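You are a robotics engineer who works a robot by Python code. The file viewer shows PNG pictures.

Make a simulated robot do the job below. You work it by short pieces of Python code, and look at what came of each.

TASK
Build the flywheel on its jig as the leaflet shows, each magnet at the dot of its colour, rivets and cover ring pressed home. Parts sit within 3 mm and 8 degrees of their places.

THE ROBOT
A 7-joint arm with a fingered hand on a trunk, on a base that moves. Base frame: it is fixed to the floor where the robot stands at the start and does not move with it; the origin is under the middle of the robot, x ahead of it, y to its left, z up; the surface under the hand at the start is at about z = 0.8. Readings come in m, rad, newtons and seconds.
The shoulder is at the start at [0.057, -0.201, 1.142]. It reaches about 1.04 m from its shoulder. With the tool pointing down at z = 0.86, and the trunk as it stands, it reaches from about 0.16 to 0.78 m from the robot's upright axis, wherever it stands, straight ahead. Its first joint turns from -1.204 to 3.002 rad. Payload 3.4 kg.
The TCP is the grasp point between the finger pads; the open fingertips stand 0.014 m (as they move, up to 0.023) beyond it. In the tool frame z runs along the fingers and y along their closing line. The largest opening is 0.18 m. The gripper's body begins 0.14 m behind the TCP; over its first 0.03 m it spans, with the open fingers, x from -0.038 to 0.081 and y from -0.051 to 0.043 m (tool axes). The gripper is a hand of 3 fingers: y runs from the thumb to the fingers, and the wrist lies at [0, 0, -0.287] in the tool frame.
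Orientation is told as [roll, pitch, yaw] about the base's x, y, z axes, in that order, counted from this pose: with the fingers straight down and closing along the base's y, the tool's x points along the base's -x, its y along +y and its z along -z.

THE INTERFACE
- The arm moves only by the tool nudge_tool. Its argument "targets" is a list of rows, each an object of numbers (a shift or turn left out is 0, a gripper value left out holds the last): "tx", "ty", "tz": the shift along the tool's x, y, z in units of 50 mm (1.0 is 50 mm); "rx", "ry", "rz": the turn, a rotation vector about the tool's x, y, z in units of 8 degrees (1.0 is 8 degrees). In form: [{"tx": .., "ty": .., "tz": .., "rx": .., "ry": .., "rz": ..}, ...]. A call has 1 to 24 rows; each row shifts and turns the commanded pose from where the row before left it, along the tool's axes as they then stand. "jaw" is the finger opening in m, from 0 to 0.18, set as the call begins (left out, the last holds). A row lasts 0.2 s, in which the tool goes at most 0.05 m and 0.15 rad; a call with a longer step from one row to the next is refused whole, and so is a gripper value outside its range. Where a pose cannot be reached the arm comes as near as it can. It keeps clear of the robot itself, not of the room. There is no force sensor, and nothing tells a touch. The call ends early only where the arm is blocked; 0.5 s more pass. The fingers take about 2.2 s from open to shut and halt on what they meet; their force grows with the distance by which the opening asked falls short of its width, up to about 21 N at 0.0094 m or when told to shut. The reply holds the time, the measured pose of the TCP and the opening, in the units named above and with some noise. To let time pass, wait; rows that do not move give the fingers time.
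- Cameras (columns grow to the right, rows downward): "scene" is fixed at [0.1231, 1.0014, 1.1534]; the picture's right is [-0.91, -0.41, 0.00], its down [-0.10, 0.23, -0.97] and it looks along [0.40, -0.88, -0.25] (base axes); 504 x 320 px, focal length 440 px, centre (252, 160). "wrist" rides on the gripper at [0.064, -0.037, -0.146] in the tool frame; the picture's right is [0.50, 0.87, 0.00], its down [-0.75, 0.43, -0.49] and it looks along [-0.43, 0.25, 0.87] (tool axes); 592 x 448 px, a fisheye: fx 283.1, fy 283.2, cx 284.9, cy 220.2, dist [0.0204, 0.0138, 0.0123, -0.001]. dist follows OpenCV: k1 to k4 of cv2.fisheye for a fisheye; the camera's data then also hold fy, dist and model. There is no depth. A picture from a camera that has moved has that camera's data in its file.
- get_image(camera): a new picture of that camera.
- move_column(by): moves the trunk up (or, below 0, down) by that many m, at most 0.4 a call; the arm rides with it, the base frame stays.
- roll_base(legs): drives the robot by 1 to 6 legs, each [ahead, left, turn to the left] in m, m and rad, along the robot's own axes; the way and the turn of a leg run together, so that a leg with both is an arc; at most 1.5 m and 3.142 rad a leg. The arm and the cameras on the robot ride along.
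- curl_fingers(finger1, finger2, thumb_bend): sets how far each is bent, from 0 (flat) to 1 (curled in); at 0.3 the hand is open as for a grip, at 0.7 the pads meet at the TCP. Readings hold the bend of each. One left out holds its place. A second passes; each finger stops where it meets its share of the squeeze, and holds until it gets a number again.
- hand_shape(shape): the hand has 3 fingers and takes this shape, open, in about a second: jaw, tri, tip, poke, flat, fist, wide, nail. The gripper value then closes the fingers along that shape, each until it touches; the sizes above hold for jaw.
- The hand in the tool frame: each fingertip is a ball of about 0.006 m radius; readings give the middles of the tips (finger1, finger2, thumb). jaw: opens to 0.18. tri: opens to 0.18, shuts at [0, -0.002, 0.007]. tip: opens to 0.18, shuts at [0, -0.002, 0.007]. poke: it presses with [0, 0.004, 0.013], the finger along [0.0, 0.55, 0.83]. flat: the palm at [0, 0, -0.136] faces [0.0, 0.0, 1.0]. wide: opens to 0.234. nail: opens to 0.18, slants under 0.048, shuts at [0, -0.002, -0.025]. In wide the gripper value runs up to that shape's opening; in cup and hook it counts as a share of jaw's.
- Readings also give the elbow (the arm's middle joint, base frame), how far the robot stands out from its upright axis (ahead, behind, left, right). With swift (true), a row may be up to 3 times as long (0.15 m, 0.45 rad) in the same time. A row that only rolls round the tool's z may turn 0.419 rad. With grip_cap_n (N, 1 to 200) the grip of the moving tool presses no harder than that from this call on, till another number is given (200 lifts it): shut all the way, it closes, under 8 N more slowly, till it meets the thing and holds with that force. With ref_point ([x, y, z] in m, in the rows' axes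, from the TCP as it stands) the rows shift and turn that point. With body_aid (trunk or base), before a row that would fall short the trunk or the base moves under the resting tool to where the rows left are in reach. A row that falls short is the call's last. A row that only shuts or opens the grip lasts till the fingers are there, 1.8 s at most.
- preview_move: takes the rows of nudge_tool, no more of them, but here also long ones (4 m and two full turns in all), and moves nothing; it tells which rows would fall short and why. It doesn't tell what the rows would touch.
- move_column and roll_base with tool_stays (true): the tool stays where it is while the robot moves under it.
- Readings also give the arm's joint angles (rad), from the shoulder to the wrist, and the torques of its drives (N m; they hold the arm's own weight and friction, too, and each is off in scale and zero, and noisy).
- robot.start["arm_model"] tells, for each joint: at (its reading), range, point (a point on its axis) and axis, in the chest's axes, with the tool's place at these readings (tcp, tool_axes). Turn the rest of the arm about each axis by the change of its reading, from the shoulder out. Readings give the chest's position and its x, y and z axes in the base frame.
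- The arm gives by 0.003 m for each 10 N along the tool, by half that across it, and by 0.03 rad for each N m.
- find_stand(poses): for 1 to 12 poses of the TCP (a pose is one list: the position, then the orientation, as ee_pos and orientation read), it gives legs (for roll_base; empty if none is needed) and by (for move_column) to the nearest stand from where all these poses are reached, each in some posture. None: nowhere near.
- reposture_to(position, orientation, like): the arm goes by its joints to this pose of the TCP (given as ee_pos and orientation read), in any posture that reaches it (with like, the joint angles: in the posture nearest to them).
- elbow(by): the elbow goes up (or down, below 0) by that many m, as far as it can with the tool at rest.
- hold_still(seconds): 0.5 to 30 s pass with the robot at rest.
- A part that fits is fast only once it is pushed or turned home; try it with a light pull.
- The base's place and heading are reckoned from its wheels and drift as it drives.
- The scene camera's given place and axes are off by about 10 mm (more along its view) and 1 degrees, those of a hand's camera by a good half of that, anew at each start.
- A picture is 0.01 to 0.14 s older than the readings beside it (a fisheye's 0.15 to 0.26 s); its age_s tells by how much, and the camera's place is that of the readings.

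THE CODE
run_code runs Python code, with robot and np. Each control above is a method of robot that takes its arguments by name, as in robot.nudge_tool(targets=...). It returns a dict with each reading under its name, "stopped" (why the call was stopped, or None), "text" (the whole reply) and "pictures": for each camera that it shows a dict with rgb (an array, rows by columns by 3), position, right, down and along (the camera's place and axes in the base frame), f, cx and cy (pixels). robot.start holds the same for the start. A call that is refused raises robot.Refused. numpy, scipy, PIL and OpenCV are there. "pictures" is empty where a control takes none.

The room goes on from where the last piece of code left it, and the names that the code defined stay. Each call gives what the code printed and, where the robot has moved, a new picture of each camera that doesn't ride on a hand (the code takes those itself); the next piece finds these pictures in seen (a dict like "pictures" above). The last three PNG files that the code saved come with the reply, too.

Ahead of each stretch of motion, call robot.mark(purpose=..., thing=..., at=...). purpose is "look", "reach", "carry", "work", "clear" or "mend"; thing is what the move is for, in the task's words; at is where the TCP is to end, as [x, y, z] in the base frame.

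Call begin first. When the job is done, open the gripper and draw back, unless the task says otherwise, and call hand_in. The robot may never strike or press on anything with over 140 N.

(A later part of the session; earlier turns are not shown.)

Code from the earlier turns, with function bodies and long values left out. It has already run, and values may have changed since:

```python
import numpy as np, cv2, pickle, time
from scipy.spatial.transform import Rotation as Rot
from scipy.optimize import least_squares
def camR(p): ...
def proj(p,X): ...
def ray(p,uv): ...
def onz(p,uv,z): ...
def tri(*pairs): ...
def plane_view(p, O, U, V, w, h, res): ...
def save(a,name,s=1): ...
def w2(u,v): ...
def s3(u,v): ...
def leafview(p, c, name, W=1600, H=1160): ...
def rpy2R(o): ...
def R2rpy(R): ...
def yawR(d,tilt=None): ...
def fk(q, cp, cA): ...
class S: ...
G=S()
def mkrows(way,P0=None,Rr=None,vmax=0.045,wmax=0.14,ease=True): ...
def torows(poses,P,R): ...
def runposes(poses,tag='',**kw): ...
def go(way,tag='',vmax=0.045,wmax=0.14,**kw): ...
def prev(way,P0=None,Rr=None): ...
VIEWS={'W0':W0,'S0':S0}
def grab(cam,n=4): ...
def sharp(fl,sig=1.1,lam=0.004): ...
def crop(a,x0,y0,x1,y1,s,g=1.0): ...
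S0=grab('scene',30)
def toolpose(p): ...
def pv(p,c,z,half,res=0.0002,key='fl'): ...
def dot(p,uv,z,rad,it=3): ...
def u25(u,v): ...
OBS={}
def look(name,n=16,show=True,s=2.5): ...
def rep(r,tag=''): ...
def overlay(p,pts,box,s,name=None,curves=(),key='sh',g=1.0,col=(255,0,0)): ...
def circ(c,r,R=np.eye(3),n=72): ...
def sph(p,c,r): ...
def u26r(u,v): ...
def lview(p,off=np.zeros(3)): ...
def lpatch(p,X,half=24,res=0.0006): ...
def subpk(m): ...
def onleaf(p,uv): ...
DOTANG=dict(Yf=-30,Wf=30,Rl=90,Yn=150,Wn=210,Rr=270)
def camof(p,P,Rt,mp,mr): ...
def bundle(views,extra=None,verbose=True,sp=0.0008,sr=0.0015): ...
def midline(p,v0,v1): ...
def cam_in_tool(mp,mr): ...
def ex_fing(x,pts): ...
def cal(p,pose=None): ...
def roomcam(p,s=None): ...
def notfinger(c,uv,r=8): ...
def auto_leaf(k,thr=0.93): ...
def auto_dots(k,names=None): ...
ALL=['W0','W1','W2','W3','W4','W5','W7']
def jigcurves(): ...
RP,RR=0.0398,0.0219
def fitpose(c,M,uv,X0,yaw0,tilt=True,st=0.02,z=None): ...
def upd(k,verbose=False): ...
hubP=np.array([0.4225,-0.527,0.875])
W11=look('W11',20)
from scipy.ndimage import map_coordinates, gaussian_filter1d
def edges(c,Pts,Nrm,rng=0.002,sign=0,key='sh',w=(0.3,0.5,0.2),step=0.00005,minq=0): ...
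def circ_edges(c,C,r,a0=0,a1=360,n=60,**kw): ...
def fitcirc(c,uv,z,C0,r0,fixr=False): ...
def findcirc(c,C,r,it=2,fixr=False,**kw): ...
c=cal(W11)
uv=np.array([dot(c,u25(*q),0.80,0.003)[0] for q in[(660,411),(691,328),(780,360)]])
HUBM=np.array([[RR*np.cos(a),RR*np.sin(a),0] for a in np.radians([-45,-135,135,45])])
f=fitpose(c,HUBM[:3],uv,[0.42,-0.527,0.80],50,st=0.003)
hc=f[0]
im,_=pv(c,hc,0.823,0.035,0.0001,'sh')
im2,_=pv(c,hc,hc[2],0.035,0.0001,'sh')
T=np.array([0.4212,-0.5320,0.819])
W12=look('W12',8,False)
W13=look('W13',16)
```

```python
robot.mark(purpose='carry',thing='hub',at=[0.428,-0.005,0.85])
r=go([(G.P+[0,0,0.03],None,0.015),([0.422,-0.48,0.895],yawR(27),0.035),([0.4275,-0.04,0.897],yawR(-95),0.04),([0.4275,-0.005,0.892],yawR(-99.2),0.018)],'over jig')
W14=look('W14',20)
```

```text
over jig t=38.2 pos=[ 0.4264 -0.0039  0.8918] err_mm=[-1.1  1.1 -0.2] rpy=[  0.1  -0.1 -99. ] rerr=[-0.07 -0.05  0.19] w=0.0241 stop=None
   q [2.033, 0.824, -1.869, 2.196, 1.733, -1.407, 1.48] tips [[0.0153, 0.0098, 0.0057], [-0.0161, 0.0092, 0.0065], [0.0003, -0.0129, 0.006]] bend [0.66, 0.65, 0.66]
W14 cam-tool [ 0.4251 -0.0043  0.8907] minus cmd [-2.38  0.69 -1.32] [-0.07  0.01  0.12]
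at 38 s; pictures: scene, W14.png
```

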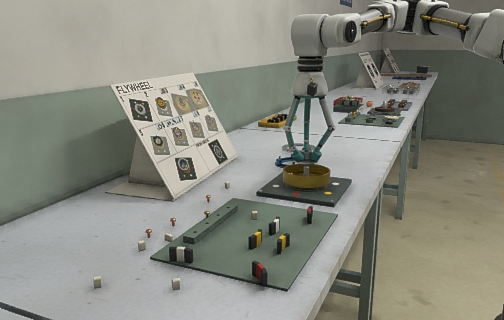

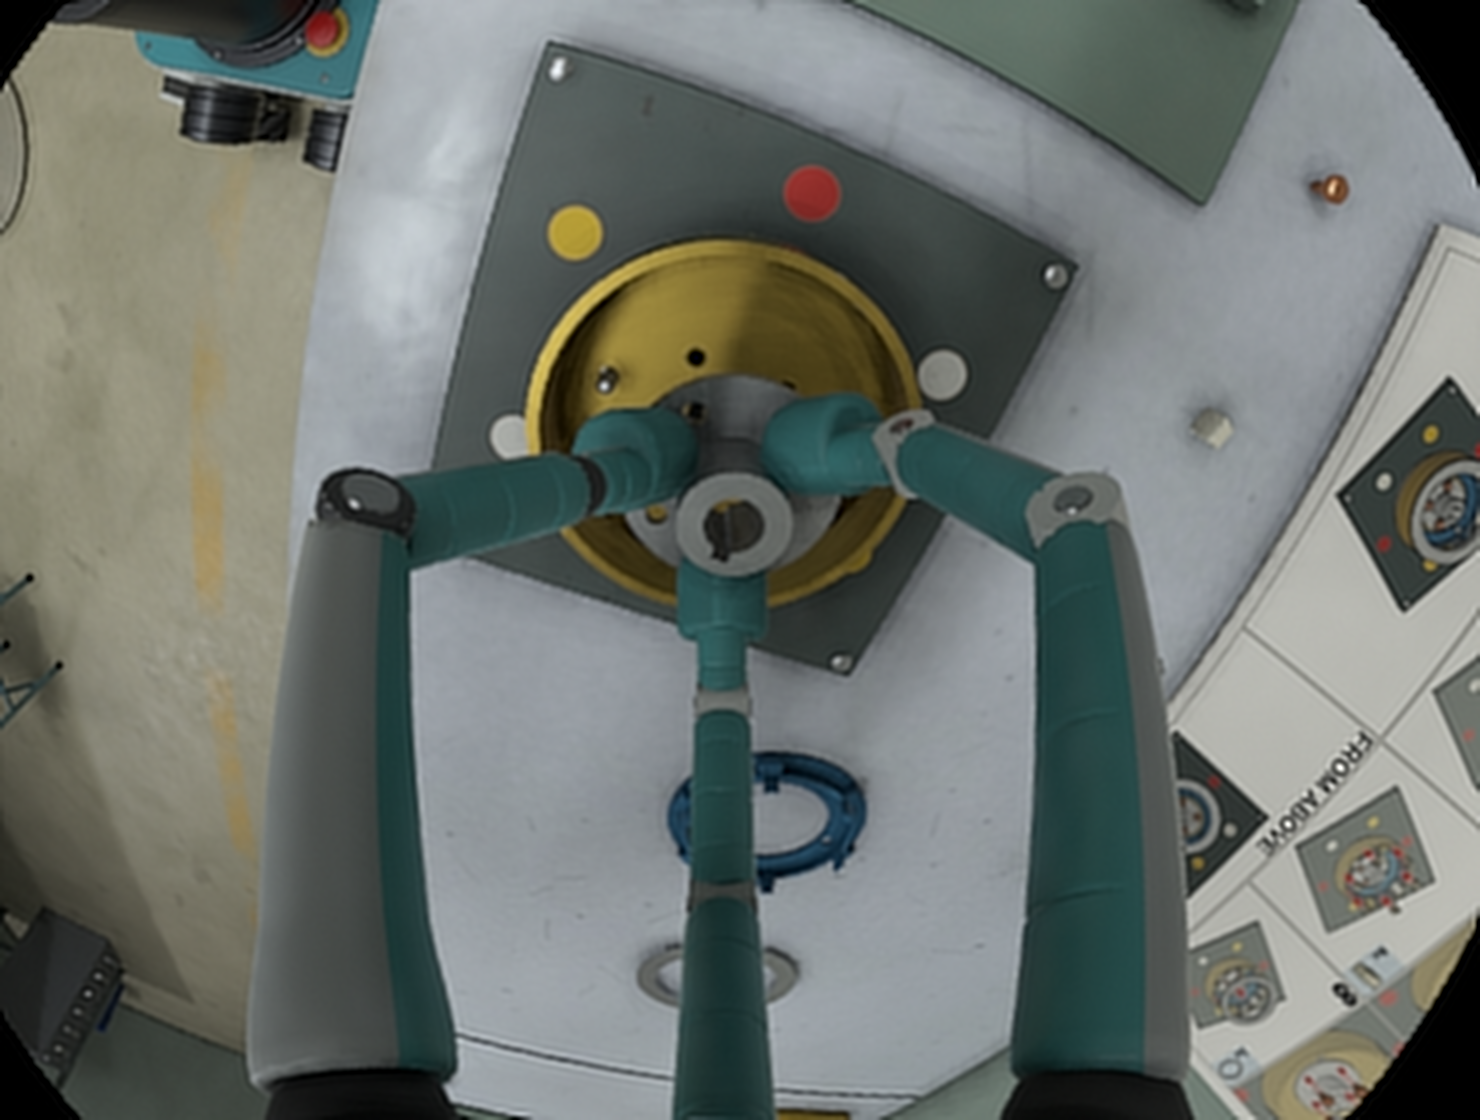

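```python
c14=upd('W14',True)
# hub dimensions from W11,W12 (flange top = z 0)
def teal(c,uv,r=2):
    a=c['fl']; out=np.zeros(len(uv),bool)
    m=(((a[...,1]-a[...,0])>0.25*a[...,1]+3)&(a[...,2]>a[...,0]+8)&(a[...,1]>0.85*a[...,2])).astype(np.uint8); m=cv2.dilate(m,np.ones((2*r+1,2*r+1),np.uint8))
    i=np.clip(np.round(uv[:,1]).astype(int),0,447); j=np.clip(np.round(uv[:,0]).astype(int),0,591); return m[i,j]>0
def poseR(v): return Rot.from_rotvec([v[4],v[5],0]).as_matrix()@Rot.from_rotvec([0,0,v[3]]).as_matrix()
def circ_res(c,v,r,z,uv,ctr=(0,0)):
    R=poseR(v); o=R.T@(c['position']-v[:3]); d=ray(c,uv)@R; t=(z-o[2])/d[:,2]; X=o+d*t[:,None]
    return np.hypot(X[:,0]-ctr[0],X[:,1]-ctr[1])-r
def circ_obs(c,v,r,z,a0=0,a1=360,n=48,ctr=(0,0),skip=None,**kw):
    R=poseR(v); t=np.radians(np.linspace(a0,a1,n,endpoint=False)); N=np.stack([np.cos(t),np.sin(t),0*t],1)
    uv,ok,q,s=edges(c,v[:3]+(r*N+[ctr[0],ctr[1],z])@R.T,N@R.T,**kw)
    ok&=~teal(c,uv)
    if skip is not None: ok&=~skip(np.degrees(t)%360)
    return uv[ok]
out=[]
for p in(W11,W12):
    c=cal(p); v=np.array([0.4203,-0.5317,0.799,np.radians(49.2),0,0])
    hs=[dot(c,proj(c,v[:3]+poseR(v)@m),0.799,0.003)[0] for m in HUBM[:(3 if p is W11 else 2)]]
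    cb,rb,_=findcirc(c,v[:3]+[0,0,0.022],0.0137,rng=0.003,sign=-1,it=3); v2=np.r_[cb-[0,0,0.022],v[3:]]
    out.append((c,np.array(hs),circ_obs(c,v2,rb,0.022,rng=0.001,sign=-1),circ_obs(c,v2,0.007,0.022,25,335,rng=0.001,sign=1),circ_obs(c,v,0.030,0,120,280,rng=0.002,sign=-1)))
def f(x):
    v=np.r_[x[:4],0,0]; o=[]
    for i,(c,hs,b,bo,fl) in enumerate(out):
        vv=v.copy(); vv[:3]+=x[8:11]*i
        o+=[(proj(c,vv[:3]+HUBM[:len(hs)]@poseR(v).T)-hs).ravel()/0.2,circ_res(c,vv,x[5],x[4],b)/0.0003,circ_res(c,vv,x[6],x[4],bo)/0.0003,circ_res(c,vv,x[7],0,fl)/0.0005]
    return np.concatenate(o+[x[8:11]/0.0012])
s=least_squares(f,[0.4203,-0.5317,0.799,np.radians(49.2),0.022,0.0137,0.007,0.03,0,0,0],x_scale=0.001,loss='soft_l1'); print(np.round(s.x,4),np.degrees(s.x[3]),s.cost,np.round(np.sqrt(np.diag(np.linalg.inv(s.jac.T@s.jac))),4))
HUBD=s.x[4:8].copy()
save(np.hstack([crop(W13['sh'],240,135,345,245,8,1.6),crop(W14['sh'],240,135,345,245,8,1.6)]),'a.png')
```

```text
W14 2 ['Rl', 'Yn']
cost 210.6941869308402 168
mount mm [ 0.76 -1.88 -5.56] +- [0.65 0.47 1.95] deg [-0.72 -0.4  -0.14] +- [0.09 0.08 0.1 ]
jig [ 0.4246 -0.0028  0.8092  0.0035  0.0766] [0.001  0.0007 0.0022 0.0021 0.0002]
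stands {0: array([0., 0., 0.]), 1: array([-2.1,  2.2,  0.9])}
W0 [-0.3  0.1  0.2] [-0.03  0.01  0.09] rms 0.05
W1 [-0.3 -0.4 -0. ] [ 0.01  0.02 -0.05] rms 0.04
W2 [0.7 0.3 0.2] [ 0.04 -0.21 -0.03] rms 0.07
W3 [-0.5  0.2 -0.3] [ 0.02  0.01 -0.01] rms 0.09
W4 [ 0.7 -1.6  0.2] [-0.04 -0.09  0.01] rms 0.14
W5 [-1.1  0.3  2.9] [-0.01  0.05  0.02] rms 0.14
W7 [-0.6 -0.  -0.6] [-0.07  0.1   0.01] rms 0.2
W8 [ 0.1 -0.4 -1.3] [ 0.05 -0.03  0.05] rms 0.42
W9 [ 0.4  0.6 -0.2] [-0.04  0.12 -0.01] rms 2.41
W10 [0.4 0.4 0.3] [ 0.03 -0.1   0.01] rms 0.09
W14 [ 0.4  0.1 -0.2] [ 0.03  0.01 -0.06] rms 0.05
jig [ 0.4246 -0.0028  0.8092  0.0035  0.0766] dv [ 0.4  0.1 -0.2] mount [ 0.8 -1.9 -5.6]
[ 0.4188 -0.5361  0.805   0.8998  0.0283  0.0128  0.0066  0.0266 -0.0018
  0.0012  0.0026] 51.555059168317314 190.61083611380514 [0.0002 0.0005 0.0017 0.0198 0.0007 0.0001 0.0001 0.0002 0.0001 0.0003
 0.0009]
at 38 s; pictures: a.png
```

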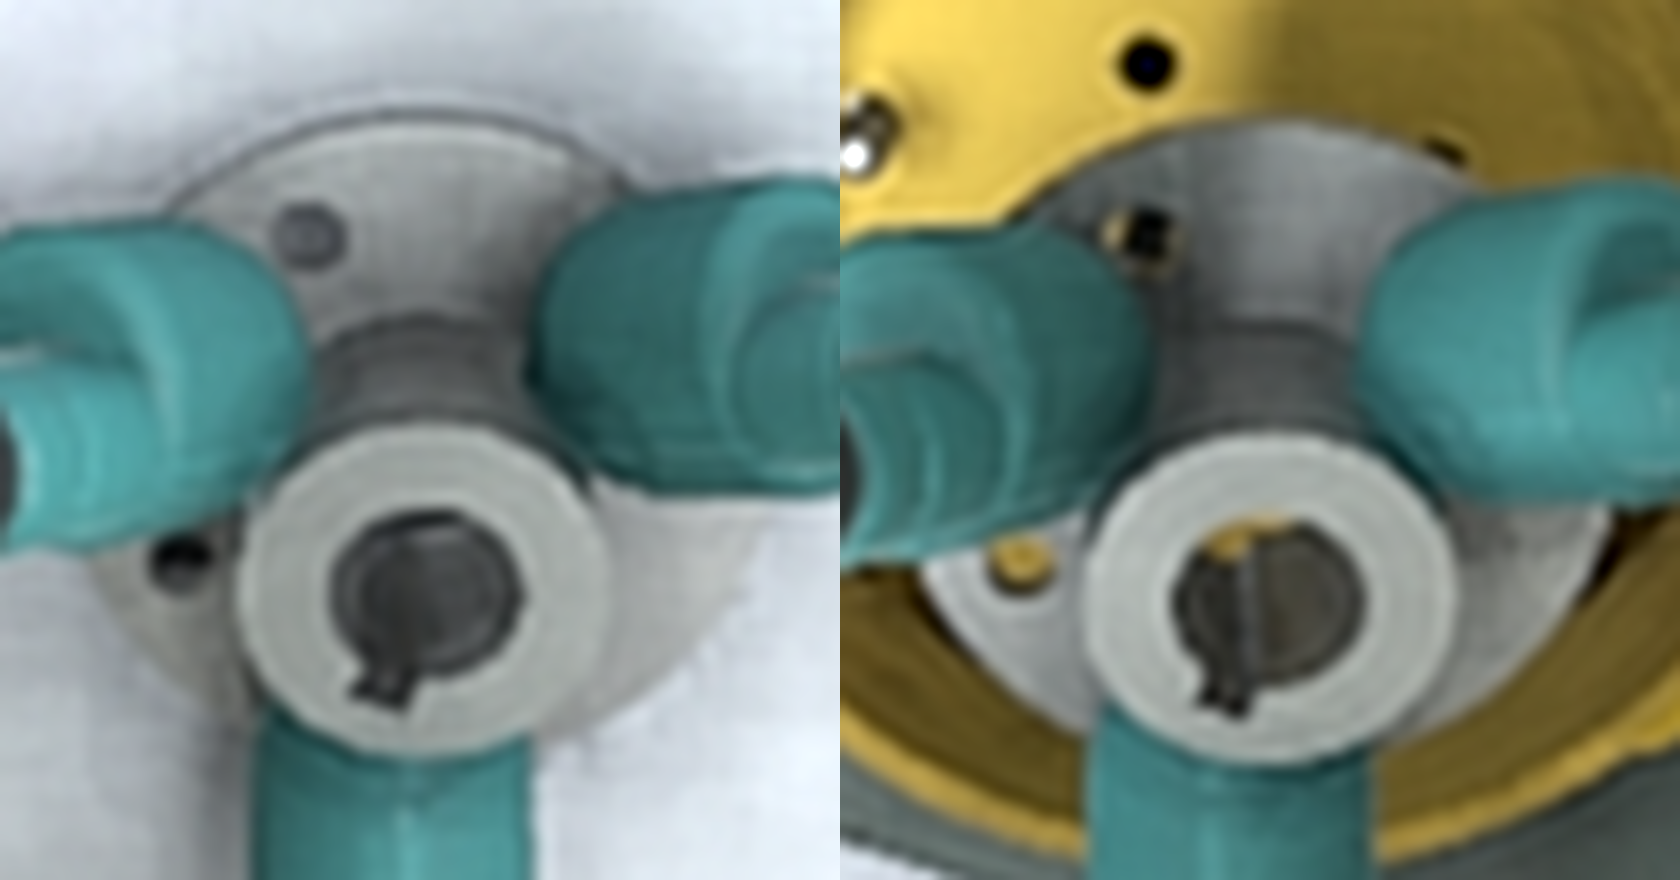

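```python
for k in('W8','W9'): OBS.pop((k,'Yf'),None)
def resolve(verbose=False):
    x,sd,dv,pts,cams=bundle(ALL,ex_fing,verbose); G.sd=sd; G.pts=pts; G.cams=cams; G.mp,G.mr=x[:3].copy(),x[3:6].copy(); G.jig=x[6:11].copy(); G.dv=dv
    bad=[(k,n,np.round(proj(cams[k],pts[n])-uv,2)) for (k,n),uv in OBS.items() if k in cams and n in pts and np.abs(proj(cams[k],pts[n])-uv).max()>0.6]
    if bad: print('bad',bad)
OBS['W14','Wf']=dot(G.cams['W14'],u25(942,375),G.jig[2],0.0088)[0]
resolve(True)
out=[]
for p in(W11,W12):
    c=cal(p); v=np.array([0.4203,-0.5317,0.799,np.radians(49.2),0,0])
    hs=[dot(c,proj(c,v[:3]+poseR(v)@m),0.799,0.003)[0] for m in HUBM[:(3 if p is W11 else 2)]]
    print([np.round(onz(c,h,0.799),4) for h in hs])
    cb,rb,e=findcirc(c,v[:3]+[0,0,0.022],0.0137,rng=0.002,sign=-1,it=3); print(cb,rb,e)
a=overlay(cal(W12),[v[:3]+poseR(v)@m for m in HUBM],(230,125,350,245),8,curves=[circ(v[:3]+[0,0,0.022],0.0137),circ(v[:3],0.030),circ(v[:3],0.0137)],g=1.4); save(a,'a.png')
```

```text
cost 50.51892059275502 166
mount mm [ 0.61 -1.76 -5.63] +- [0.65 0.47 1.95] deg [-0.67 -0.4  -0.14] +- [0.08 0.08 0.1 ]
jig [ 0.4245 -0.0029  0.8095  0.0031  0.0766] [0.0009 0.0007 0.0022 0.0021 0.0002]
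stands {0: array([0., 0., 0.]), 1: array([-2.2,  2.1,  1.2])}
W0 [-0.3  0.1  0.3] [-0.03  0.    0.09] rms 0.04
W1 [-0.3 -0.5 -0.2] [ 0.02  0.02 -0.05] rms 0.03
W2 [0.7 0.3 0.2] [ 0.04 -0.22 -0.03] rms 0.07
W3 [-0.4  0.2 -0.2] [ 0.02  0.01 -0.03] rms 0.09
W4 [ 0.7 -1.5  0.3] [-0.04 -0.08  0.  ] rms 0.14
W5 [-1.2  0.4  3.1] [-0.02  0.07  0.01] rms 0.14
W7 [-0.6 -0.1 -0.6] [-0.07  0.1   0.01] rms 0.2
W8 [ 0.1 -0.4 -0.6] [0.01 0.03 0.05] rms 0.04
W9 [ 0.4  0.8 -1.1] [0.03 0.04 0.  ] rms 0.05
W10 [0.4 0.3 0.4] [ 0.02 -0.1   0.01] rms 0.09
W14 [ 0.4 -0.  -0.2] [ 0.02  0.02 -0.04] rms 0.04
[array([ 0.4413, -0.5312,  0.799 ]), array([ 0.4219, -0.554 ,  0.799 ]), array([ 0.3982, -0.5339,  0.799 ])]
[ 0.42012187 -0.53243999  0.821     ] 0.013826283348245245 7.397500643919943e-05
[array([ 0.4468, -0.531 ,  0.799 ]), array([ 0.4219, -0.5547,  0.799 ])]
[ 0.42082808 -0.53093805  0.821     ] 0.01275712573215896 0.0009805934172216722
at 38 s; pictures: a.png
```

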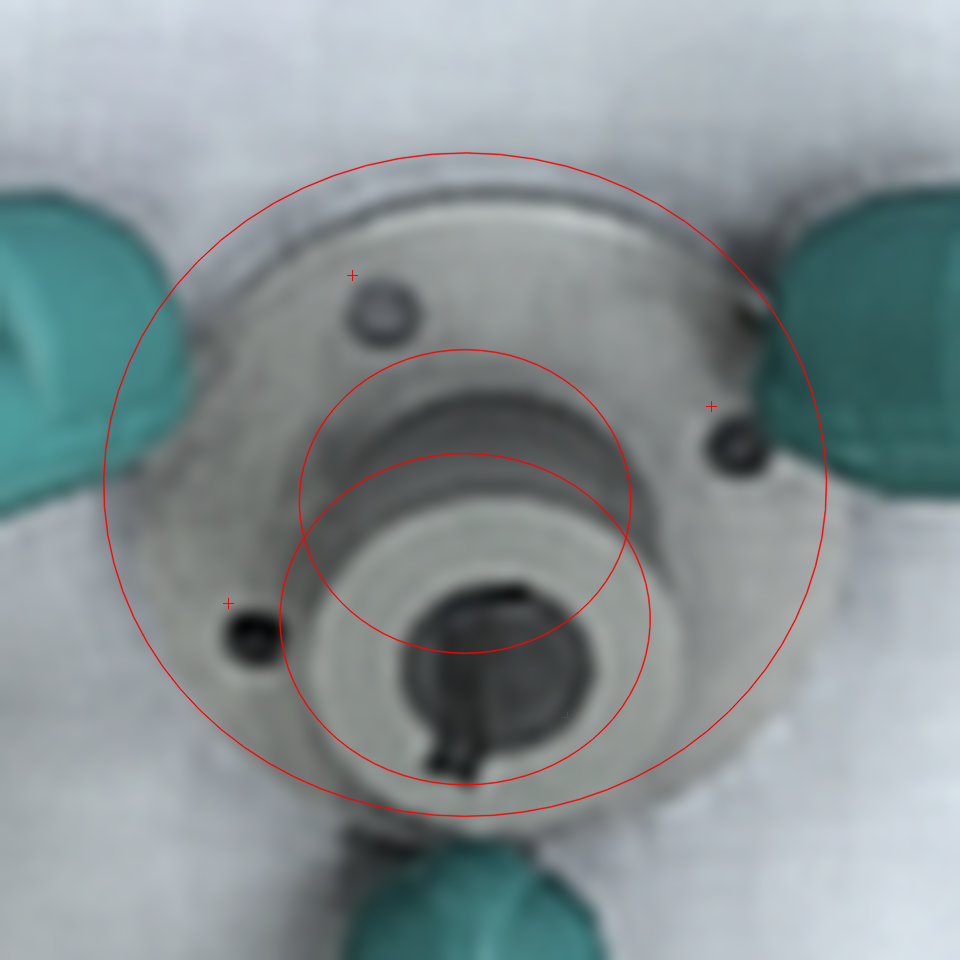

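```python
def uc(x0,y0,s): return lambda u,v:(np.array([u,v],float)+.5)/s-.5+[x0,y0]
U=uc(230,125,8); out=[]
for p,hh,bb in((W11,[u25(660,411),u25(691,328),u25(780,360)],u25(719,407)),(W12,[U(255,637),U(383,315),U(738,447)],U(497,667))):
    c=cal(p); hs=np.array([dot(c,h,0.799,0.0028)[0] for h in hh])
    cb,rb,e=findcirc(c,onz(c,bb,0.821),0.0137,rng=0.001,sign=-1,it=3); v2=np.r_[cb-[0,0,0.022],np.radians(49.2),0,0]; print(cb,rb,e,fitpose(c,HUBM[:3],hs,[0.42,-0.53,0.8],49,st=0.002))
    out.append((c,hs,circ_obs(c,v2,rb,0.022,rng=0.0008,sign=-1),circ_obs(c,v2,0.007,0.022,25,335,rng=0.0008,sign=1)))
def f(x):
    v=np.r_[x[:4],0,0]; o=[]
    for i,(c,hs,b,bo) in enumerate(out):
        vv=v.copy(); vv[:3]+=x[7:10]*i
        o+=[(proj(c,vv[:3]+HUBM[:len(hs)]@poseR(v).T)-hs).ravel()/0.2,circ_res(c,vv,x[5],x[4],b)/0.0003,circ_res(c,vv,x[6],x[4],bo)/0.0003]
    return np.concatenate(o+[x[7:10]/0.002])
s=least_squares(f,[0.4203,-0.5317,0.799,np.radians(49.2),0.022,0.0137,0.007,0,0,0],x_scale=0.001,loss='soft_l1'); print(np.round(s.x,4),np.degrees(s.x[3]),s.cost,np.round(np.sqrt(np.diag(np.linalg.inv(s.jac.T@s.jac))),4))
HUBD=s.x[4:7].copy()
def hubfit(c,z0,fl=((100,170),),holes=None,RF=0.0297,show=None,yaw=-90,st=0.03):
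    U=uc(240,135,8); hb,rb,rbo=HUBD
    cb,_,e=findcirc(c,onz(c,U(428,598),z0+hb),rb,rng=0.001,sign=-1,it=3); v=np.r_[cb-[0,0,hb],np.radians(yaw),0,0]
    hs=np.array([dot(c,h,z0,0.0028)[0] for h in holes])
    for it in range(3):
        b=circ_obs(c,v,rb,hb,rng=0.0008,sign=-1); bo=circ_obs(c,v,rbo,hb,25,335,rng=0.0008,sign=1)
        fe=np.vstack([circ_obs(c,v,RF,0,a0,a1,12,rng=0.0015,sign=-1,w=(0,0,1)) for a0,a1 in fl])
        def f(x):
            vv=x[:6]; return np.concatenate([(proj(c,vv[:3]+HUBM[:len(hs)]@poseR(vv).T)-hs).ravel()/0.3,circ_res(c,vv,rb,hb,b)/0.0003,circ_res(c,vv,rbo,hb,bo)/0.0003,circ_res(c,vv,x[6],0,fe)/0.0003,vv[4:]/st,[(x[6]-0.0299)/0.0003]])
        s=least_squares(f,np.r_[v,RF],x_scale=0.001,loss='soft_l1'); v=s.x[:6]; RF=s.x[6]
    print('hub',np.round(v[:3],4),'yaw',np.degrees(v[3]).round(2),'tilt',np.degrees(v[4:]).round(2),'RF',RF,'cost',s.cost,np.round(np.sqrt(np.diag(np.linalg.inv(s.jac.T@s.jac))),4))
    R=poseR(v)
    if show: overlay(c,[v[:3]+R@m for m in HUBM]+[v[:3]+R@[0.009,0,hb]],(240,135,345,245),8,show,curves=[circ(v[:3]+R[:,2]*hb,rb,R),circ(v[:3]+R[:,2]*hb,rbo,R),circ(v[:3],RF,R)],g=1.6)
    return v
U=uc(240,135,8)
v=hubfit(G.cams['W14'],0.872,fl=((170,235),(-70,-30),(65,95)),holes=[U(180,565),U(305,238)],show='a.png')
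print('to jig',(G.jig[:3]-v[:3])*1e3)
```

```text
[ 0.42012339 -0.53243453  0.821     ] 0.013832069160907534 5.323605176948097e-05 (array([ 0.42025773, -0.53167485,  0.79605121]), np.float64(49.12697523374006), array([-0.01562144,  0.04171915]), np.float64(0.25))
[ 0.41938983 -0.5273631   0.821     ] 0.013952377719095303 5.2332834615105746e-05 (array([ 0.41809824, -0.5290528 ,  0.802206  ]), np.float64(50.02305360944609), array([-0.12885352,  0.03594255]), np.float64(0.63))
[ 0.4204 -0.5316  0.7958  0.8584  0.0231  0.0139  0.0072 -0.0011  0.0041
  0.0025] 49.18231894971237 38.31864815270405 [0.0001 0.0004 0.0013 0.0051 0.0003 0.0001 0.0001 0.0001 0.0003 0.0008]
hub [ 0.4264 -0.0048  0.8711] yaw -90.5 tilt [-0.08  1.25] RF 0.029981907722447316 cost 20.422482186314213 [0.0001 0.0003 0.0005 0.0086 0.0048 0.003  0.0001]
to jig [ -1.93238737   1.93868067 -61.58786478]
at 38 s; pictures: a.png
```

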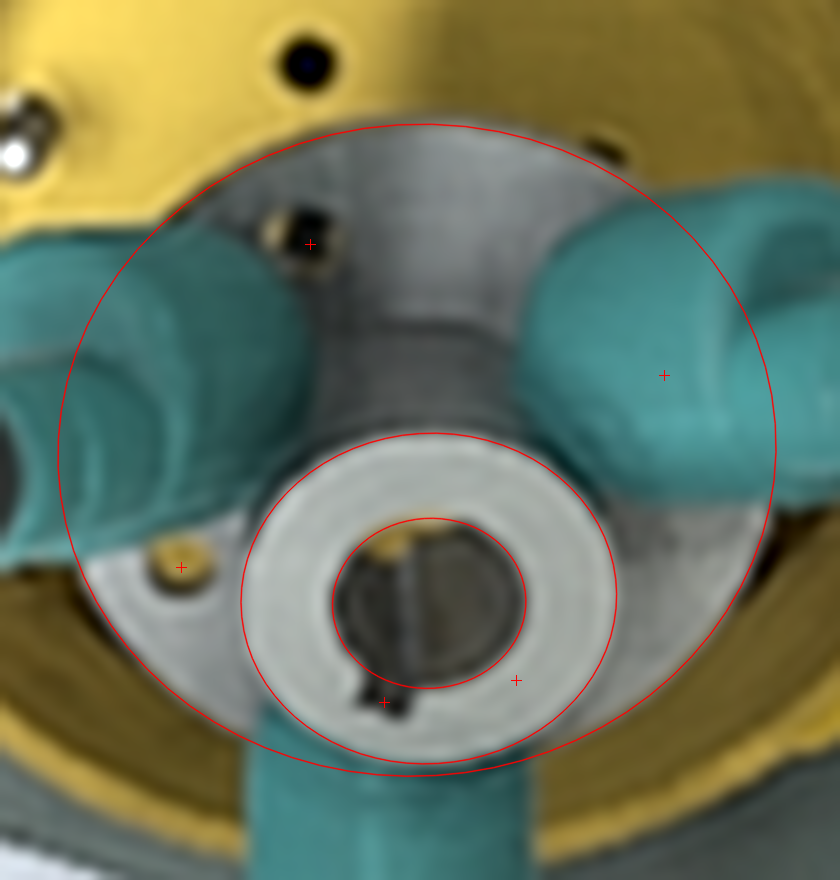

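```python
def go(way,tag='',vmax=0.045,wmax=0.14,settle=0,**kw):
    poses=mkrows(way,vmax=vmax,wmax=wmax); poses+= [poses[-1]]*settle
    return runposes(poses,tag,**kw)
def about(pt,rotvec_deg,shift=(0,0,0)):
    """commanded pose turned about a point (offset from the TCP, base axes) and shifted"""
    Rr=Rot.from_rotvec(np.radians(rotvec_deg)).as_matrix(); pt=np.asarray(pt,float)
    return G.P+pt-Rr@pt+np.asarray(shift,float),Rr@G.R
import inspect
src=inspect.getsource(bundle) if False else None
STALE={'W1','W2','W4','W5','W7','W8','W9','W10','W14'}
def bundle(views,extra=None,verbose=True,sp=0.0009,sr=0.0015):
    obs=[(k,n,uv) for (k,n),uv in OBS.items() if k in views]
    from collections import Counter
    cnt=Counter(n for k,n,uv in obs); names=[n for n in cnt if cnt[n]>1 and n not in DOTANG]
    obs=[o for o in obs if o[1] in names or o[1] in DOTANG]
    stands=sorted({VIEWS[k]['stand'] for k in views})[1:]
    X0=[]
    for n in names:
        o=[(roomcam(VIEWS[k]),uv) for k,m,uv in obs if m==n]
        X0.append(G.pts[n] if n in G.pts else (onleaf(*o[0]) if n[0]=='L' else onz(*o[0],0.80)))
    tp={k:toolpose(VIEWS[k]) for k in views}
    x0=np.concatenate([G.mp,G.mr,G.jig,np.ravel([G.sd.get(s,np.zeros(3)) for s in stands]),np.zeros(6*len(views)),np.ravel(X0)])
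    def unpack(x):
        i=11; sd={0:np.zeros(3)}
        for s in stands: sd[s]=x[i:i+3]; i+=3
        dv={}
        for k in views: dv[k]=x[i:i+6]; i+=6
        pts=dict(zip(names,x[i:].reshape(-1,3)))
        for n,a in DOTANG.items(): t=np.radians(a)+x[9]; pts[n]=np.array([x[6]+x[10]*np.cos(t),x[7]+x[10]*np.sin(t),x[8]])
        cams={}
        for k in views:
            P,Rt=tp[k]; s=sd[VIEWS[k]['stand']]; Rz=Rot.from_rotvec([0,0,s[2]]).as_matrix(); c=np.array([0.42,0,0])
            P=Rz@(P+dv[k][:3]-c)+c+[s[0],s[1],0]; Rt=Rz@Rot.from_rotvec(dv[k][3:]).as_matrix()@Rt
            cams[k]=camof(VIEWS[k],P,Rt,x[:3],x[3:6])
        return sd,dv,pts,cams
    byv={k:[(n,uv) for kk,n,uv in obs if kk==k] for k in views}
    UV={k:np.array([uv for n,uv in byv[k]]) for k in views}; SG={k:np.array([[0.25 if n[0]=='L' else 0.15] for n,uv in byv[k]]) for k in views}
    def res(x):
        sd,dv,pts,cams=unpack(x); out=[]
        for k in views:
            if byv[k]: out.append(((proj(cams[k],np.array([pts[n] for n,uv in byv[k]]))-UV[k])/SG[k]).ravel())
        for k in views: out+= [dv[k][:3]/(sp*(2.2 if k in STALE else 1)),dv[k][3:]/(sr*(1.5 if k in STALE else 1))]
        out+=[x[:3]/0.004,x[3:6]/0.008]
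        if extra: out.append(extra(x,pts))
        return np.concatenate(out)
    s=least_squares(res,x0,loss='soft_l1',f_scale=2,x_scale=0.001,max_nfev=25)
    x=s.x; sd,dv,pts,cams=unpack(x); cov=np.linalg.pinv(s.jac.T@s.jac); sg=np.sqrt(np.diag(cov))
    if verbose:
        print('cost',s.cost,len(s.fun)-len(x)); print('mount mm',np.round(x[:3]*1e3,2),'+-',np.round(sg[:3]*1e3,2),'deg',np.round(np.degrees(x[3:6]),2),'+-',np.round(np.degrees(sg[3:6]),2))
        print('jig',np.round(x[6:11],4),np.round(sg[6:11],4)); print('stands',{k:np.round(v*1e3,1) for k,v in sd.items()})
        for k in views: print(k,np.round(dv[k][:3]*1e3,1),np.round(np.degrees(dv[k][3:]),2),'rms',np.round(np.sqrt(np.mean([(proj(cams[k],pts[n])-uv)**2 for n,uv in byv[k]])),2) if byv[k] else None)
    return x,sd,dv,pts,cams
P1,R1=about([0,0,-0.021],[0,-1.0,0.3],[-0.0017,0.0003,-0.005])
r=go([(P1,R1)],'nearer',settle=2)
W15=look('W15',20,False)
auto_leaf('W15'); print(auto_dots('W15')); ALL.append('W15'); resolve(True)
v=hubfit(G.cams['W15'],0.867,fl=((170,235),(-70,-30),(65,95)),holes=[U(180,565),U(305,238)],show='a.png')
print('to jig',(G.jig[:3]-v[:3])*1e3)
```

```text
nearer t=39.1 pos=[ 0.424  -0.0041  0.8873] err_mm=[-1.4  0.6  0.3] rpy=[  1.1   0.1 -99. ] rerr=[-0.06 -0.09 -0.11] w=0.0241 stop=None
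   q [2.063, 0.836, -1.871, 2.229, 1.724, -1.403, 1.501] tips [[0.0135, 0.0091, 0.0066], [-0.0161, 0.0092, 0.0065], [-0.0002, -0.0137, 0.0059]] bend [0.66, 0.65, 0.66]
W15 cam-tool [ 0.4253 -0.0036  0.8876] minus cmd [-0.15  1.06  0.57] [-0.05 -0.04 -0.1 ]
['Rl', 'Yn']
cost 37.59971986165986 174
mount mm [-0.05 -1.28 -3.53] +- [0.98 0.7  2.81] deg [-0.63 -0.44 -0.15] +- [0.09 0.11 0.16]
jig [ 0.4255 -0.0028  0.8073  0.0023  0.0766] [0.0012 0.0011 0.0033 0.0034 0.0003]
stands {0: array([0., 0., 0.]), 1: array([-2.3,  2.5,  0.5])}
W0 [ 0.  -0.   0.4] [-0.01 -0.01  0.05] rms 0.04
W1 [-0.7 -0.5 -1.1] [ 0.03  0.02 -0.06] rms 0.03
W2 [0.6 0.6 0.2] [ 0.04 -0.23 -0.06] rms 0.06
W3 [-0.2  0.2 -0.2] [ 0.02  0.   -0.02] rms 0.09
W4 [ 1.1 -1.6  0.6] [-0.06 -0.09  0.01] rms 0.13
W5 [-0.9  0.3  3.4] [-0.07  0.1   0.  ] rms 0.14
W7 [-0.1 -0.1 -0.6] [-0.16  0.13  0.02] rms 0.15
W8 [ 0.6 -0.6 -0.7] [0.02 0.03 0.07] rms 0.03
W9 [ 0.8  0.6 -1.3] [0.03 0.06 0.02] rms 0.03
W10 [0.8 0.2 0.3] [ 0.04 -0.12  0.03] rms 0.06
W14 [ 1.4  0.4 -0.2] [ 0.01  0.02 -0.01] rms 0.02
W15 [-0.5 -0.  -0.1] [ 0.01 -0.02 -0.04] rms 0.04
hub [ 0.426  -0.0043  0.8662] yaw -91.0 tilt [0.26 0.08] RF 0.030131183348811236 cost 25.045135170124894 [0.0001 0.0003 0.0005 0.009  0.0044 0.003  0.0001]
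to jig [ -0.50463986   1.47775613 -58.87939728]
at 39 s; pictures: scene, a.png
```

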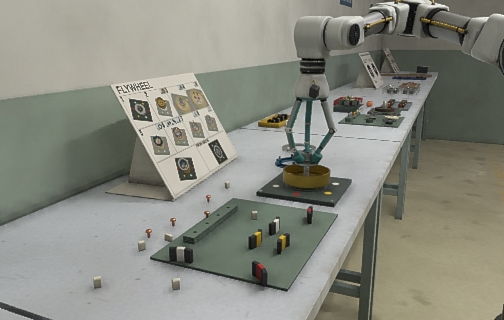

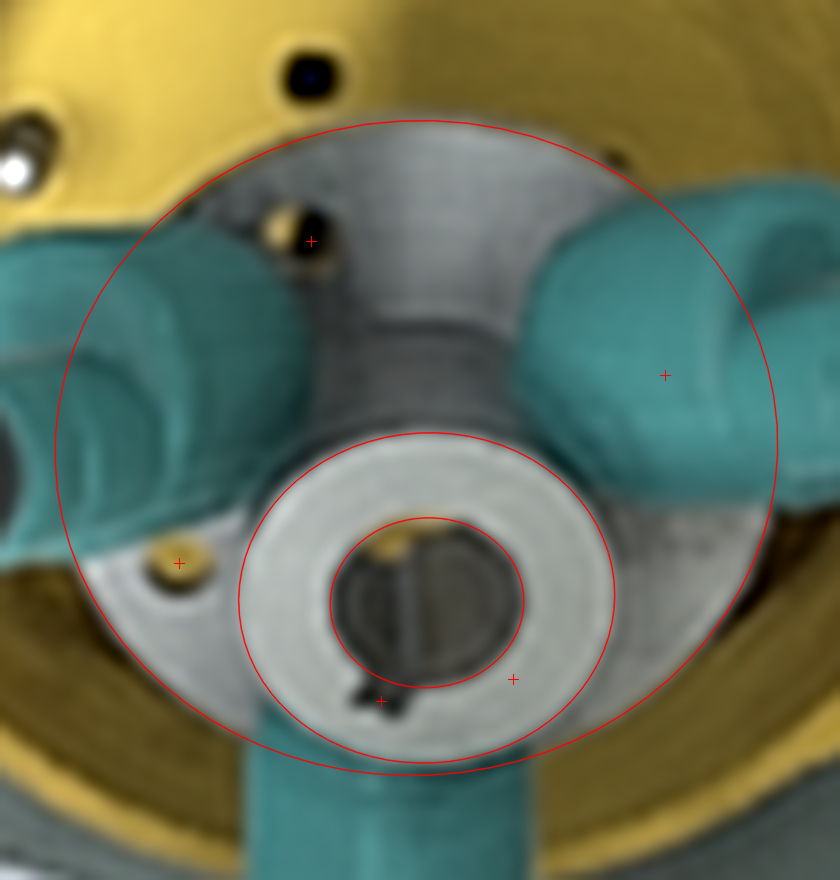

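```python
P1,R1=about([0,0,-0.021],[0,0,0.9],[-0.0005,0.0015,-0.002])
r=go([(P1,R1),(P1+[0,0,-0.003],None),(P1+[0,0,-0.019],None,0.004)],'onto post',settle=1)
W16=look('W16',16,False)
def jigcam(k,names=None,mode='auto'):
    """camera of a new view in the room frame, refined on the known points"""
    auto_leaf(k); auto_dots(k,names); p=VIEWS[k]
    o=[(n,uv) for (kk,n),uv in OBS.items() if kk==k and n in G.pts]
    s0=G.sd[p['stand']]; P,Rt=toolpose(p); Rz=Rot.from_rotvec([0,0,s0[2]]).as_matrix(); c0=np.array([0.42,0,0]); P=Rz@(P-c0)+c0+[s0[0],s0[1],0]; Rt=Rz@Rt
    mk=lambda d:camof(p,P+d[:3],Rot.from_rotvec(d[3:]).as_matrix()@Rt,G.mp,G.mr)
    X=np.array([G.pts[n] for n,uv in o]); UV=np.array([uv for n,uv in o]); sg=np.array([[0.3 if n[0]=='L' else 0.15] for n,uv in o])
    s=least_squares(lambda d:np.r_[((proj(mk(d),X)-UV)/sg).ravel(),d[:3]/0.0012,d[3:]/0.0017],np.zeros(6),x_scale=0.001,loss='soft_l1',f_scale=2)
    c=mk(s.x); c['tool']=(P+s.x[:3],Rot.from_rotvec(s.x[3:]).as_matrix()@Rt); G.cams[k]=c
    print(k,[n for n,uv in o],'d',np.round(s.x[:3]*1e3,1),np.round(np.degrees(s.x[3:]),2),'res',np.round(np.abs(proj(c,X)-UV).max(),2),'tool-cmd',np.round((c['tool'][0]-p['cmd'][0])*1e3,1))
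    return c
c=jigcam('W16')
v=hubfit(c,0.846,fl=((170,235),(-70,-30),(65,95)),holes=[U(180,565),U(305,238)],show='a.png')
print('to jig',(G.jig[:3]-v[:3])*1e3)
```

```text
onto post t=40.7 pos=[ 0.4247 -0.0034  0.8666] err_mm=[-0.2 -0.2  0.6] rpy=[  1.1   0.1 -98. ] rerr=[-0.06 -0.09  0.02] w=0.024 stop=None
   q [2.023, 0.833, -1.89, 2.231, 1.676, -1.381, 1.496] tips [[0.0135, 0.0091, 0.0066], [-0.017, 0.0089, 0.0062], [-0.0002, -0.0137, 0.0059]] bend [0.66, 0.65, 0.66]
W16 cam-tool [ 0.4232 -0.0034  0.8651] minus cmd [-1.78 -0.17 -0.87] [-0.03 -0.01 -0.04]
W16 ['L5', 'L10', 'Rl', 'Yn'] d [1.8 0.5 0.8] [ 0.03  0.07 -0.  ] res 0.09 tool-cmd [-2.3  2.8 -0. ]
hub [ 0.4263 -0.0041  0.8446] yaw -90.93 tilt [-0.39 -0.28] RF 0.030119805556321037 cost 14.672845703754989 [0.0001 0.0003 0.0005 0.0142 0.0043 0.0028 0.0001]
to jig [ -0.76304114   1.24347304 -37.30529793]
at 41 s; pictures: scene, a.png
```

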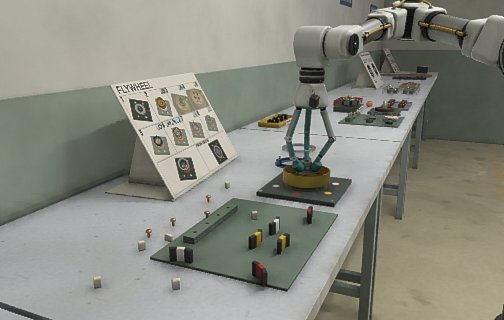

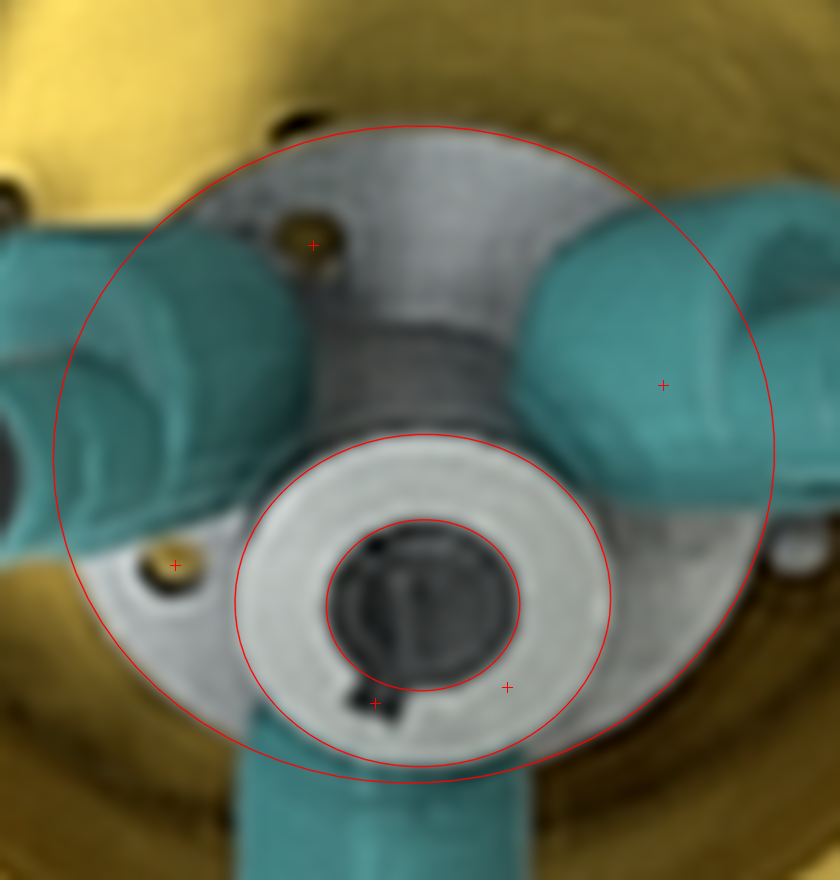

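```python
r=go([(G.P+[0,0,-0.0195],None,0.005)],'seat hub',settle=1)
W17=look('W17',16,False)
c=jigcam('W17')
v=hubfit(c,0.826,fl=((170,235),(-70,-30),(65,95)),holes=[U(180,565),U(305,238)],show='a.png')
print('to jig',(G.jig[:3]-v[:3])*1e3, r['joint torques'], G.log[-2][3]['joint torques'])
```

```text
seat hub t=41.9 pos=[ 0.4247 -0.0038  0.847 ] err_mm=[-0.2 -0.6  0.5] rpy=[  1.1   0.1 -98. ] rerr=[-0.06 -0.09  0.02] w=0.0238 stop=None
   q [1.988, 0.831, -1.908, 2.232, 1.628, -1.36, 1.506] tips [[0.0135, 0.0091, 0.0066], [-0.0167, 0.0091, 0.0059], [-0.0002, -0.0137, 0.0059]] bend [0.66, 0.65, 0.66]
W17 cam-tool [ 0.4252 -0.0026  0.846 ] minus cmd [ 0.3  0.6 -0.5] [-0.04  0.07 -0.06]
W17 ['L10', 'Yf', 'Rl', 'Yn'] d [ 0.1 -0.   1.4] [-0.1   0.11  0.05] res 7.18 tool-cmd [-1.9  3.   0.9]
hub [ 0.4265 -0.0036  0.8268] yaw -90.75 tilt [-0.96 -0.32] RF 0.029837402415631382 cost 18.143856691141252 [0.0001 0.0003 0.0006 0.0156 0.004  0.0029 0.0001]
to jig [ -0.97498763   0.72778571 -19.54630061] [11.39, -3.53, 13.41, -0.29, -0.64, 1.05, 0.15] [11.4, -4.06, 13.5, -0.59, -0.77, 1.01, 0.2]
at 42 s; pictures: scene, a.png
```

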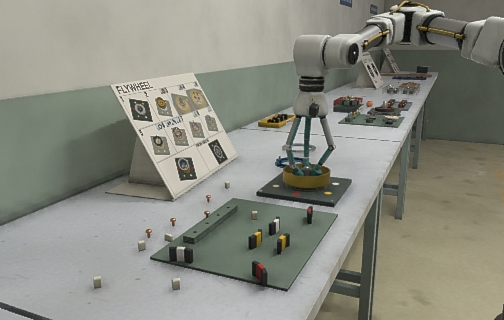

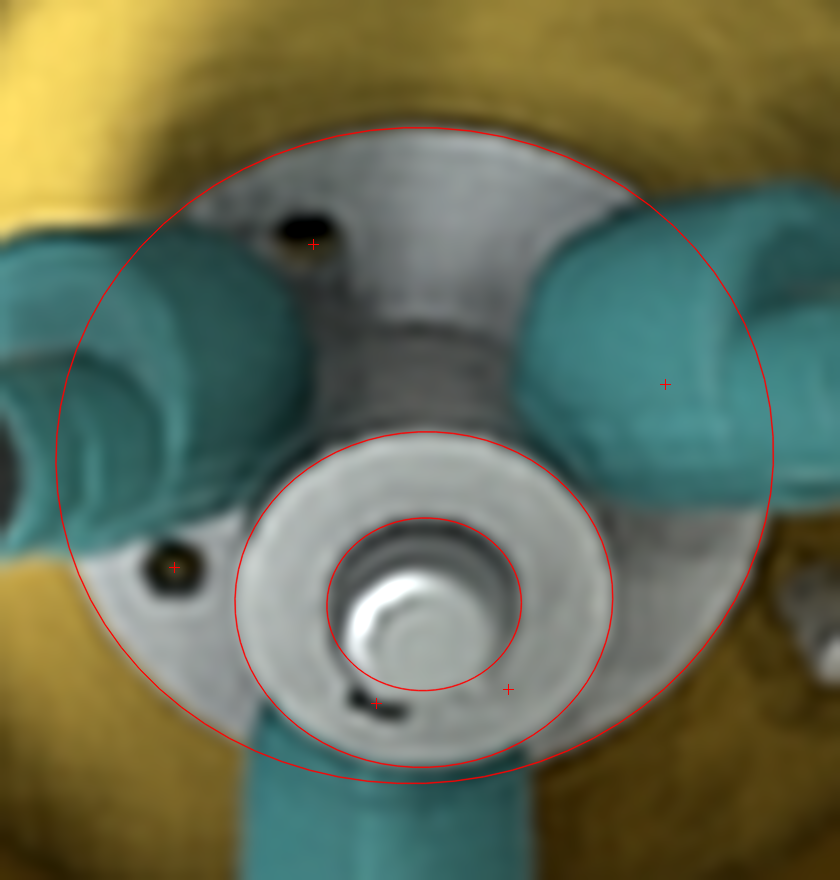

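```python
r=go([(G.P+[0,0,-0.0015],None)],'down')
robot.mark(purpose='clear',thing='hub',at=(G.P+[0,0,0.05]).tolist())
r=go([(G.P,None)],'open',jaw=0.041)
r=go([(G.P+[0,0,0.012],None),(G.P+[0,0,0.05],yawR(-98),0.02)],'up',settle=2)
W18=look('W18',30)
OBS.pop(('W17','Yf'),None)
c=jigcam('W18')
```

```text
down t=42.6 pos=[ 0.4251 -0.0045  0.8459] err_mm=[ 0.2 -1.3  0.9] rpy=[  1.1   0.1 -98. ] rerr=[-0.06 -0.09  0.02] w=0.0234 stop=None
   q [1.984, 0.833, -1.909, 2.234, 1.625, -1.358, 1.506] tips [[0.0139, 0.0084, 0.0062], [-0.0167, 0.0091, 0.0059], [-0.0002, -0.0137, 0.0059]] bend [0.66, 0.65, 0.66]
open t=44.2 pos=[ 0.4238 -0.0017  0.8459] err_mm=[-1.1  1.5  0.9] rpy=[  1.1   0.2 -98. ] rerr=[ 0.   -0.1   0.02] w=0.04 stop=None
   q [1.983, 0.833, -1.908, 2.234, 1.623, -1.354, 1.506] tips [[0.0224, 0.014, 0.007], [-0.0232, 0.013, 0.0065], [-0.0003, -0.0262, 0.0082]] bend [0.61, 0.61, 0.61]
up t=45.4 pos=[ 0.4237 -0.0029  0.8968] err_mm=[-1.2  0.3  1.8] rpy=[  0.1  -0.1 -98. ] rerr=[-0.06 -0.05  0.02] w=0.04 stop=None
   q [2.016, 0.827, -1.84, 2.203, 1.73, -1.428, 1.473] tips [[0.0224, 0.014, 0.007], [-0.0235, 0.0131, 0.0071], [-0.0003, -0.0262, 0.0082]] bend [0.61, 0.61, 0.61]
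W18 cam-tool [ 0.423  -0.0021  0.8942] minus cmd [-1.97  1.09 -0.81] [-0.04 -0.07  0.05]
W18 ['L5', 'L10', 'Rl', 'Yn'] d [ 1.7  0.5 -2.6] [ 0.06  0.16 -0.07] res 0.24 tool-cmd [-2.6  4.  -3.4]
at 45 s; pictures: scene, W18.png
```

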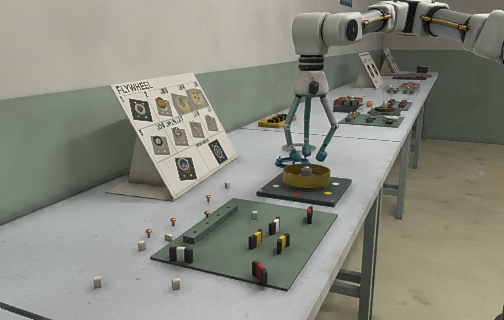

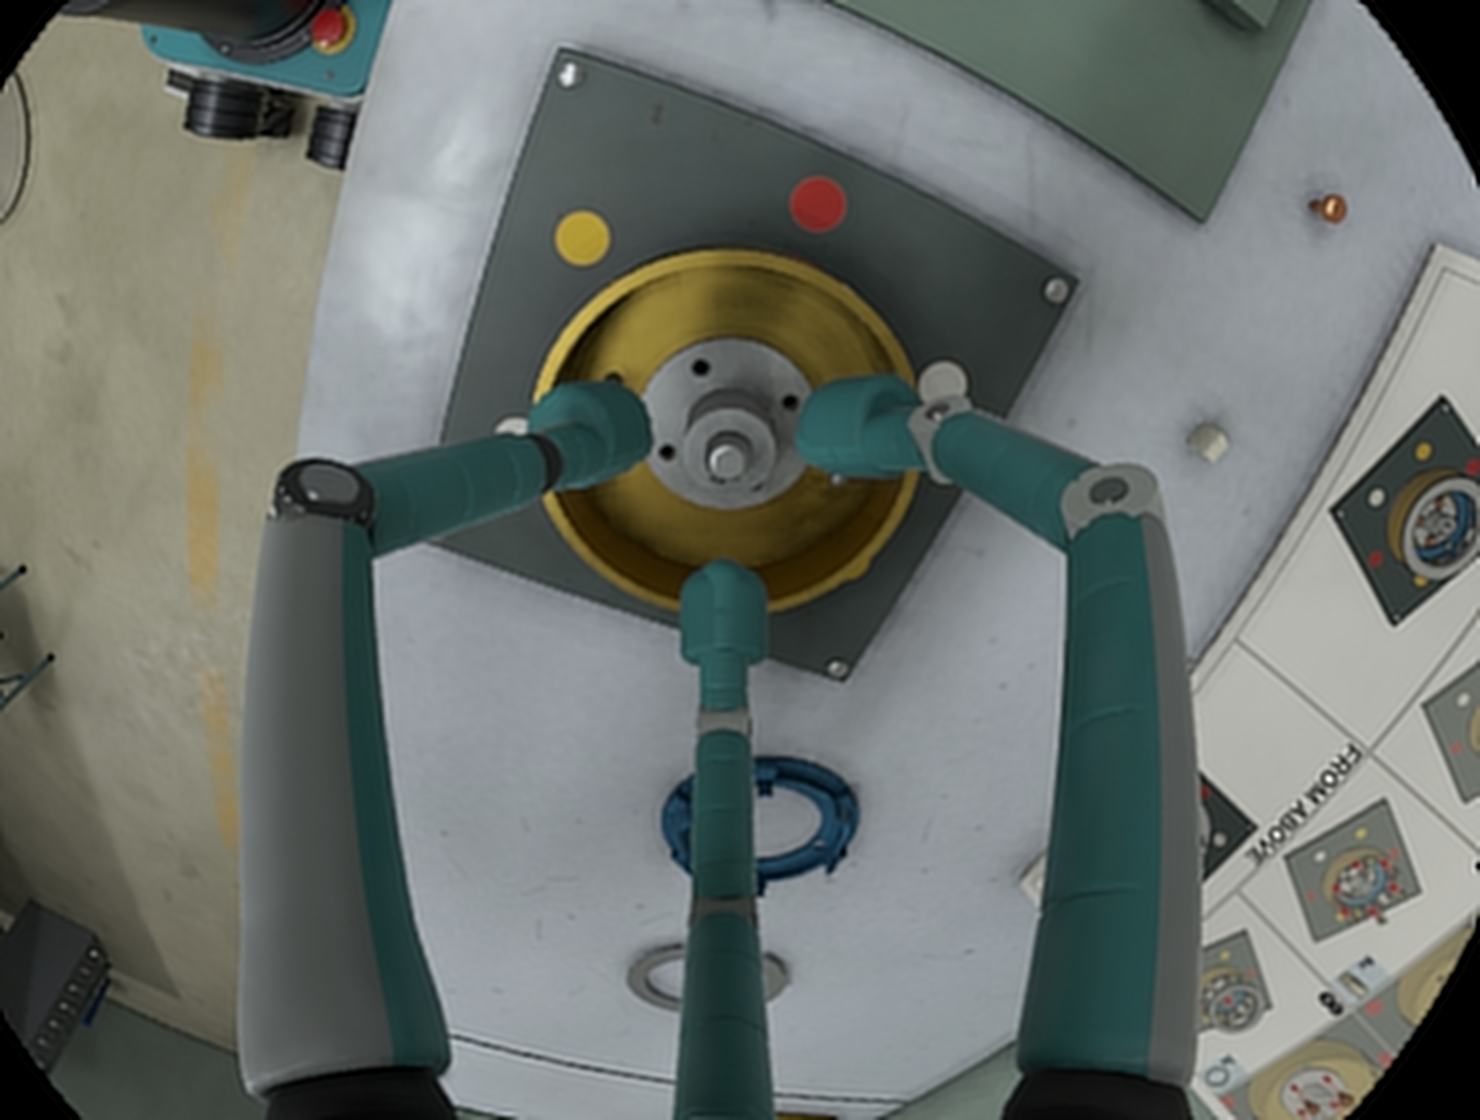

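```python
W18b=grab('wrist',60); W18['fl']=(W18['fl']*30+W18b['fl']*60)/90; W18['sh']=sharp(W18['fl'],1.15,0.002)
save(crop(W18['sh'],200,130,380,280,8.5,1.6),'a.png')
S1=grab('scene',24); VIEWS['S1']=S1
save(crop(S1['fl'],275,110,345,195,12,1.2),'b.png')
save(np.hstack([crop(S0['fl'],138,222,160,244,24,1.2),crop(S0['fl'],162,212,184,234,24,1.2),crop(S0['fl'],197,188,219,210,24,1.2)]),'c.png')
```

```text
at 45 s; pictures: a.png, b.png, c.png
```

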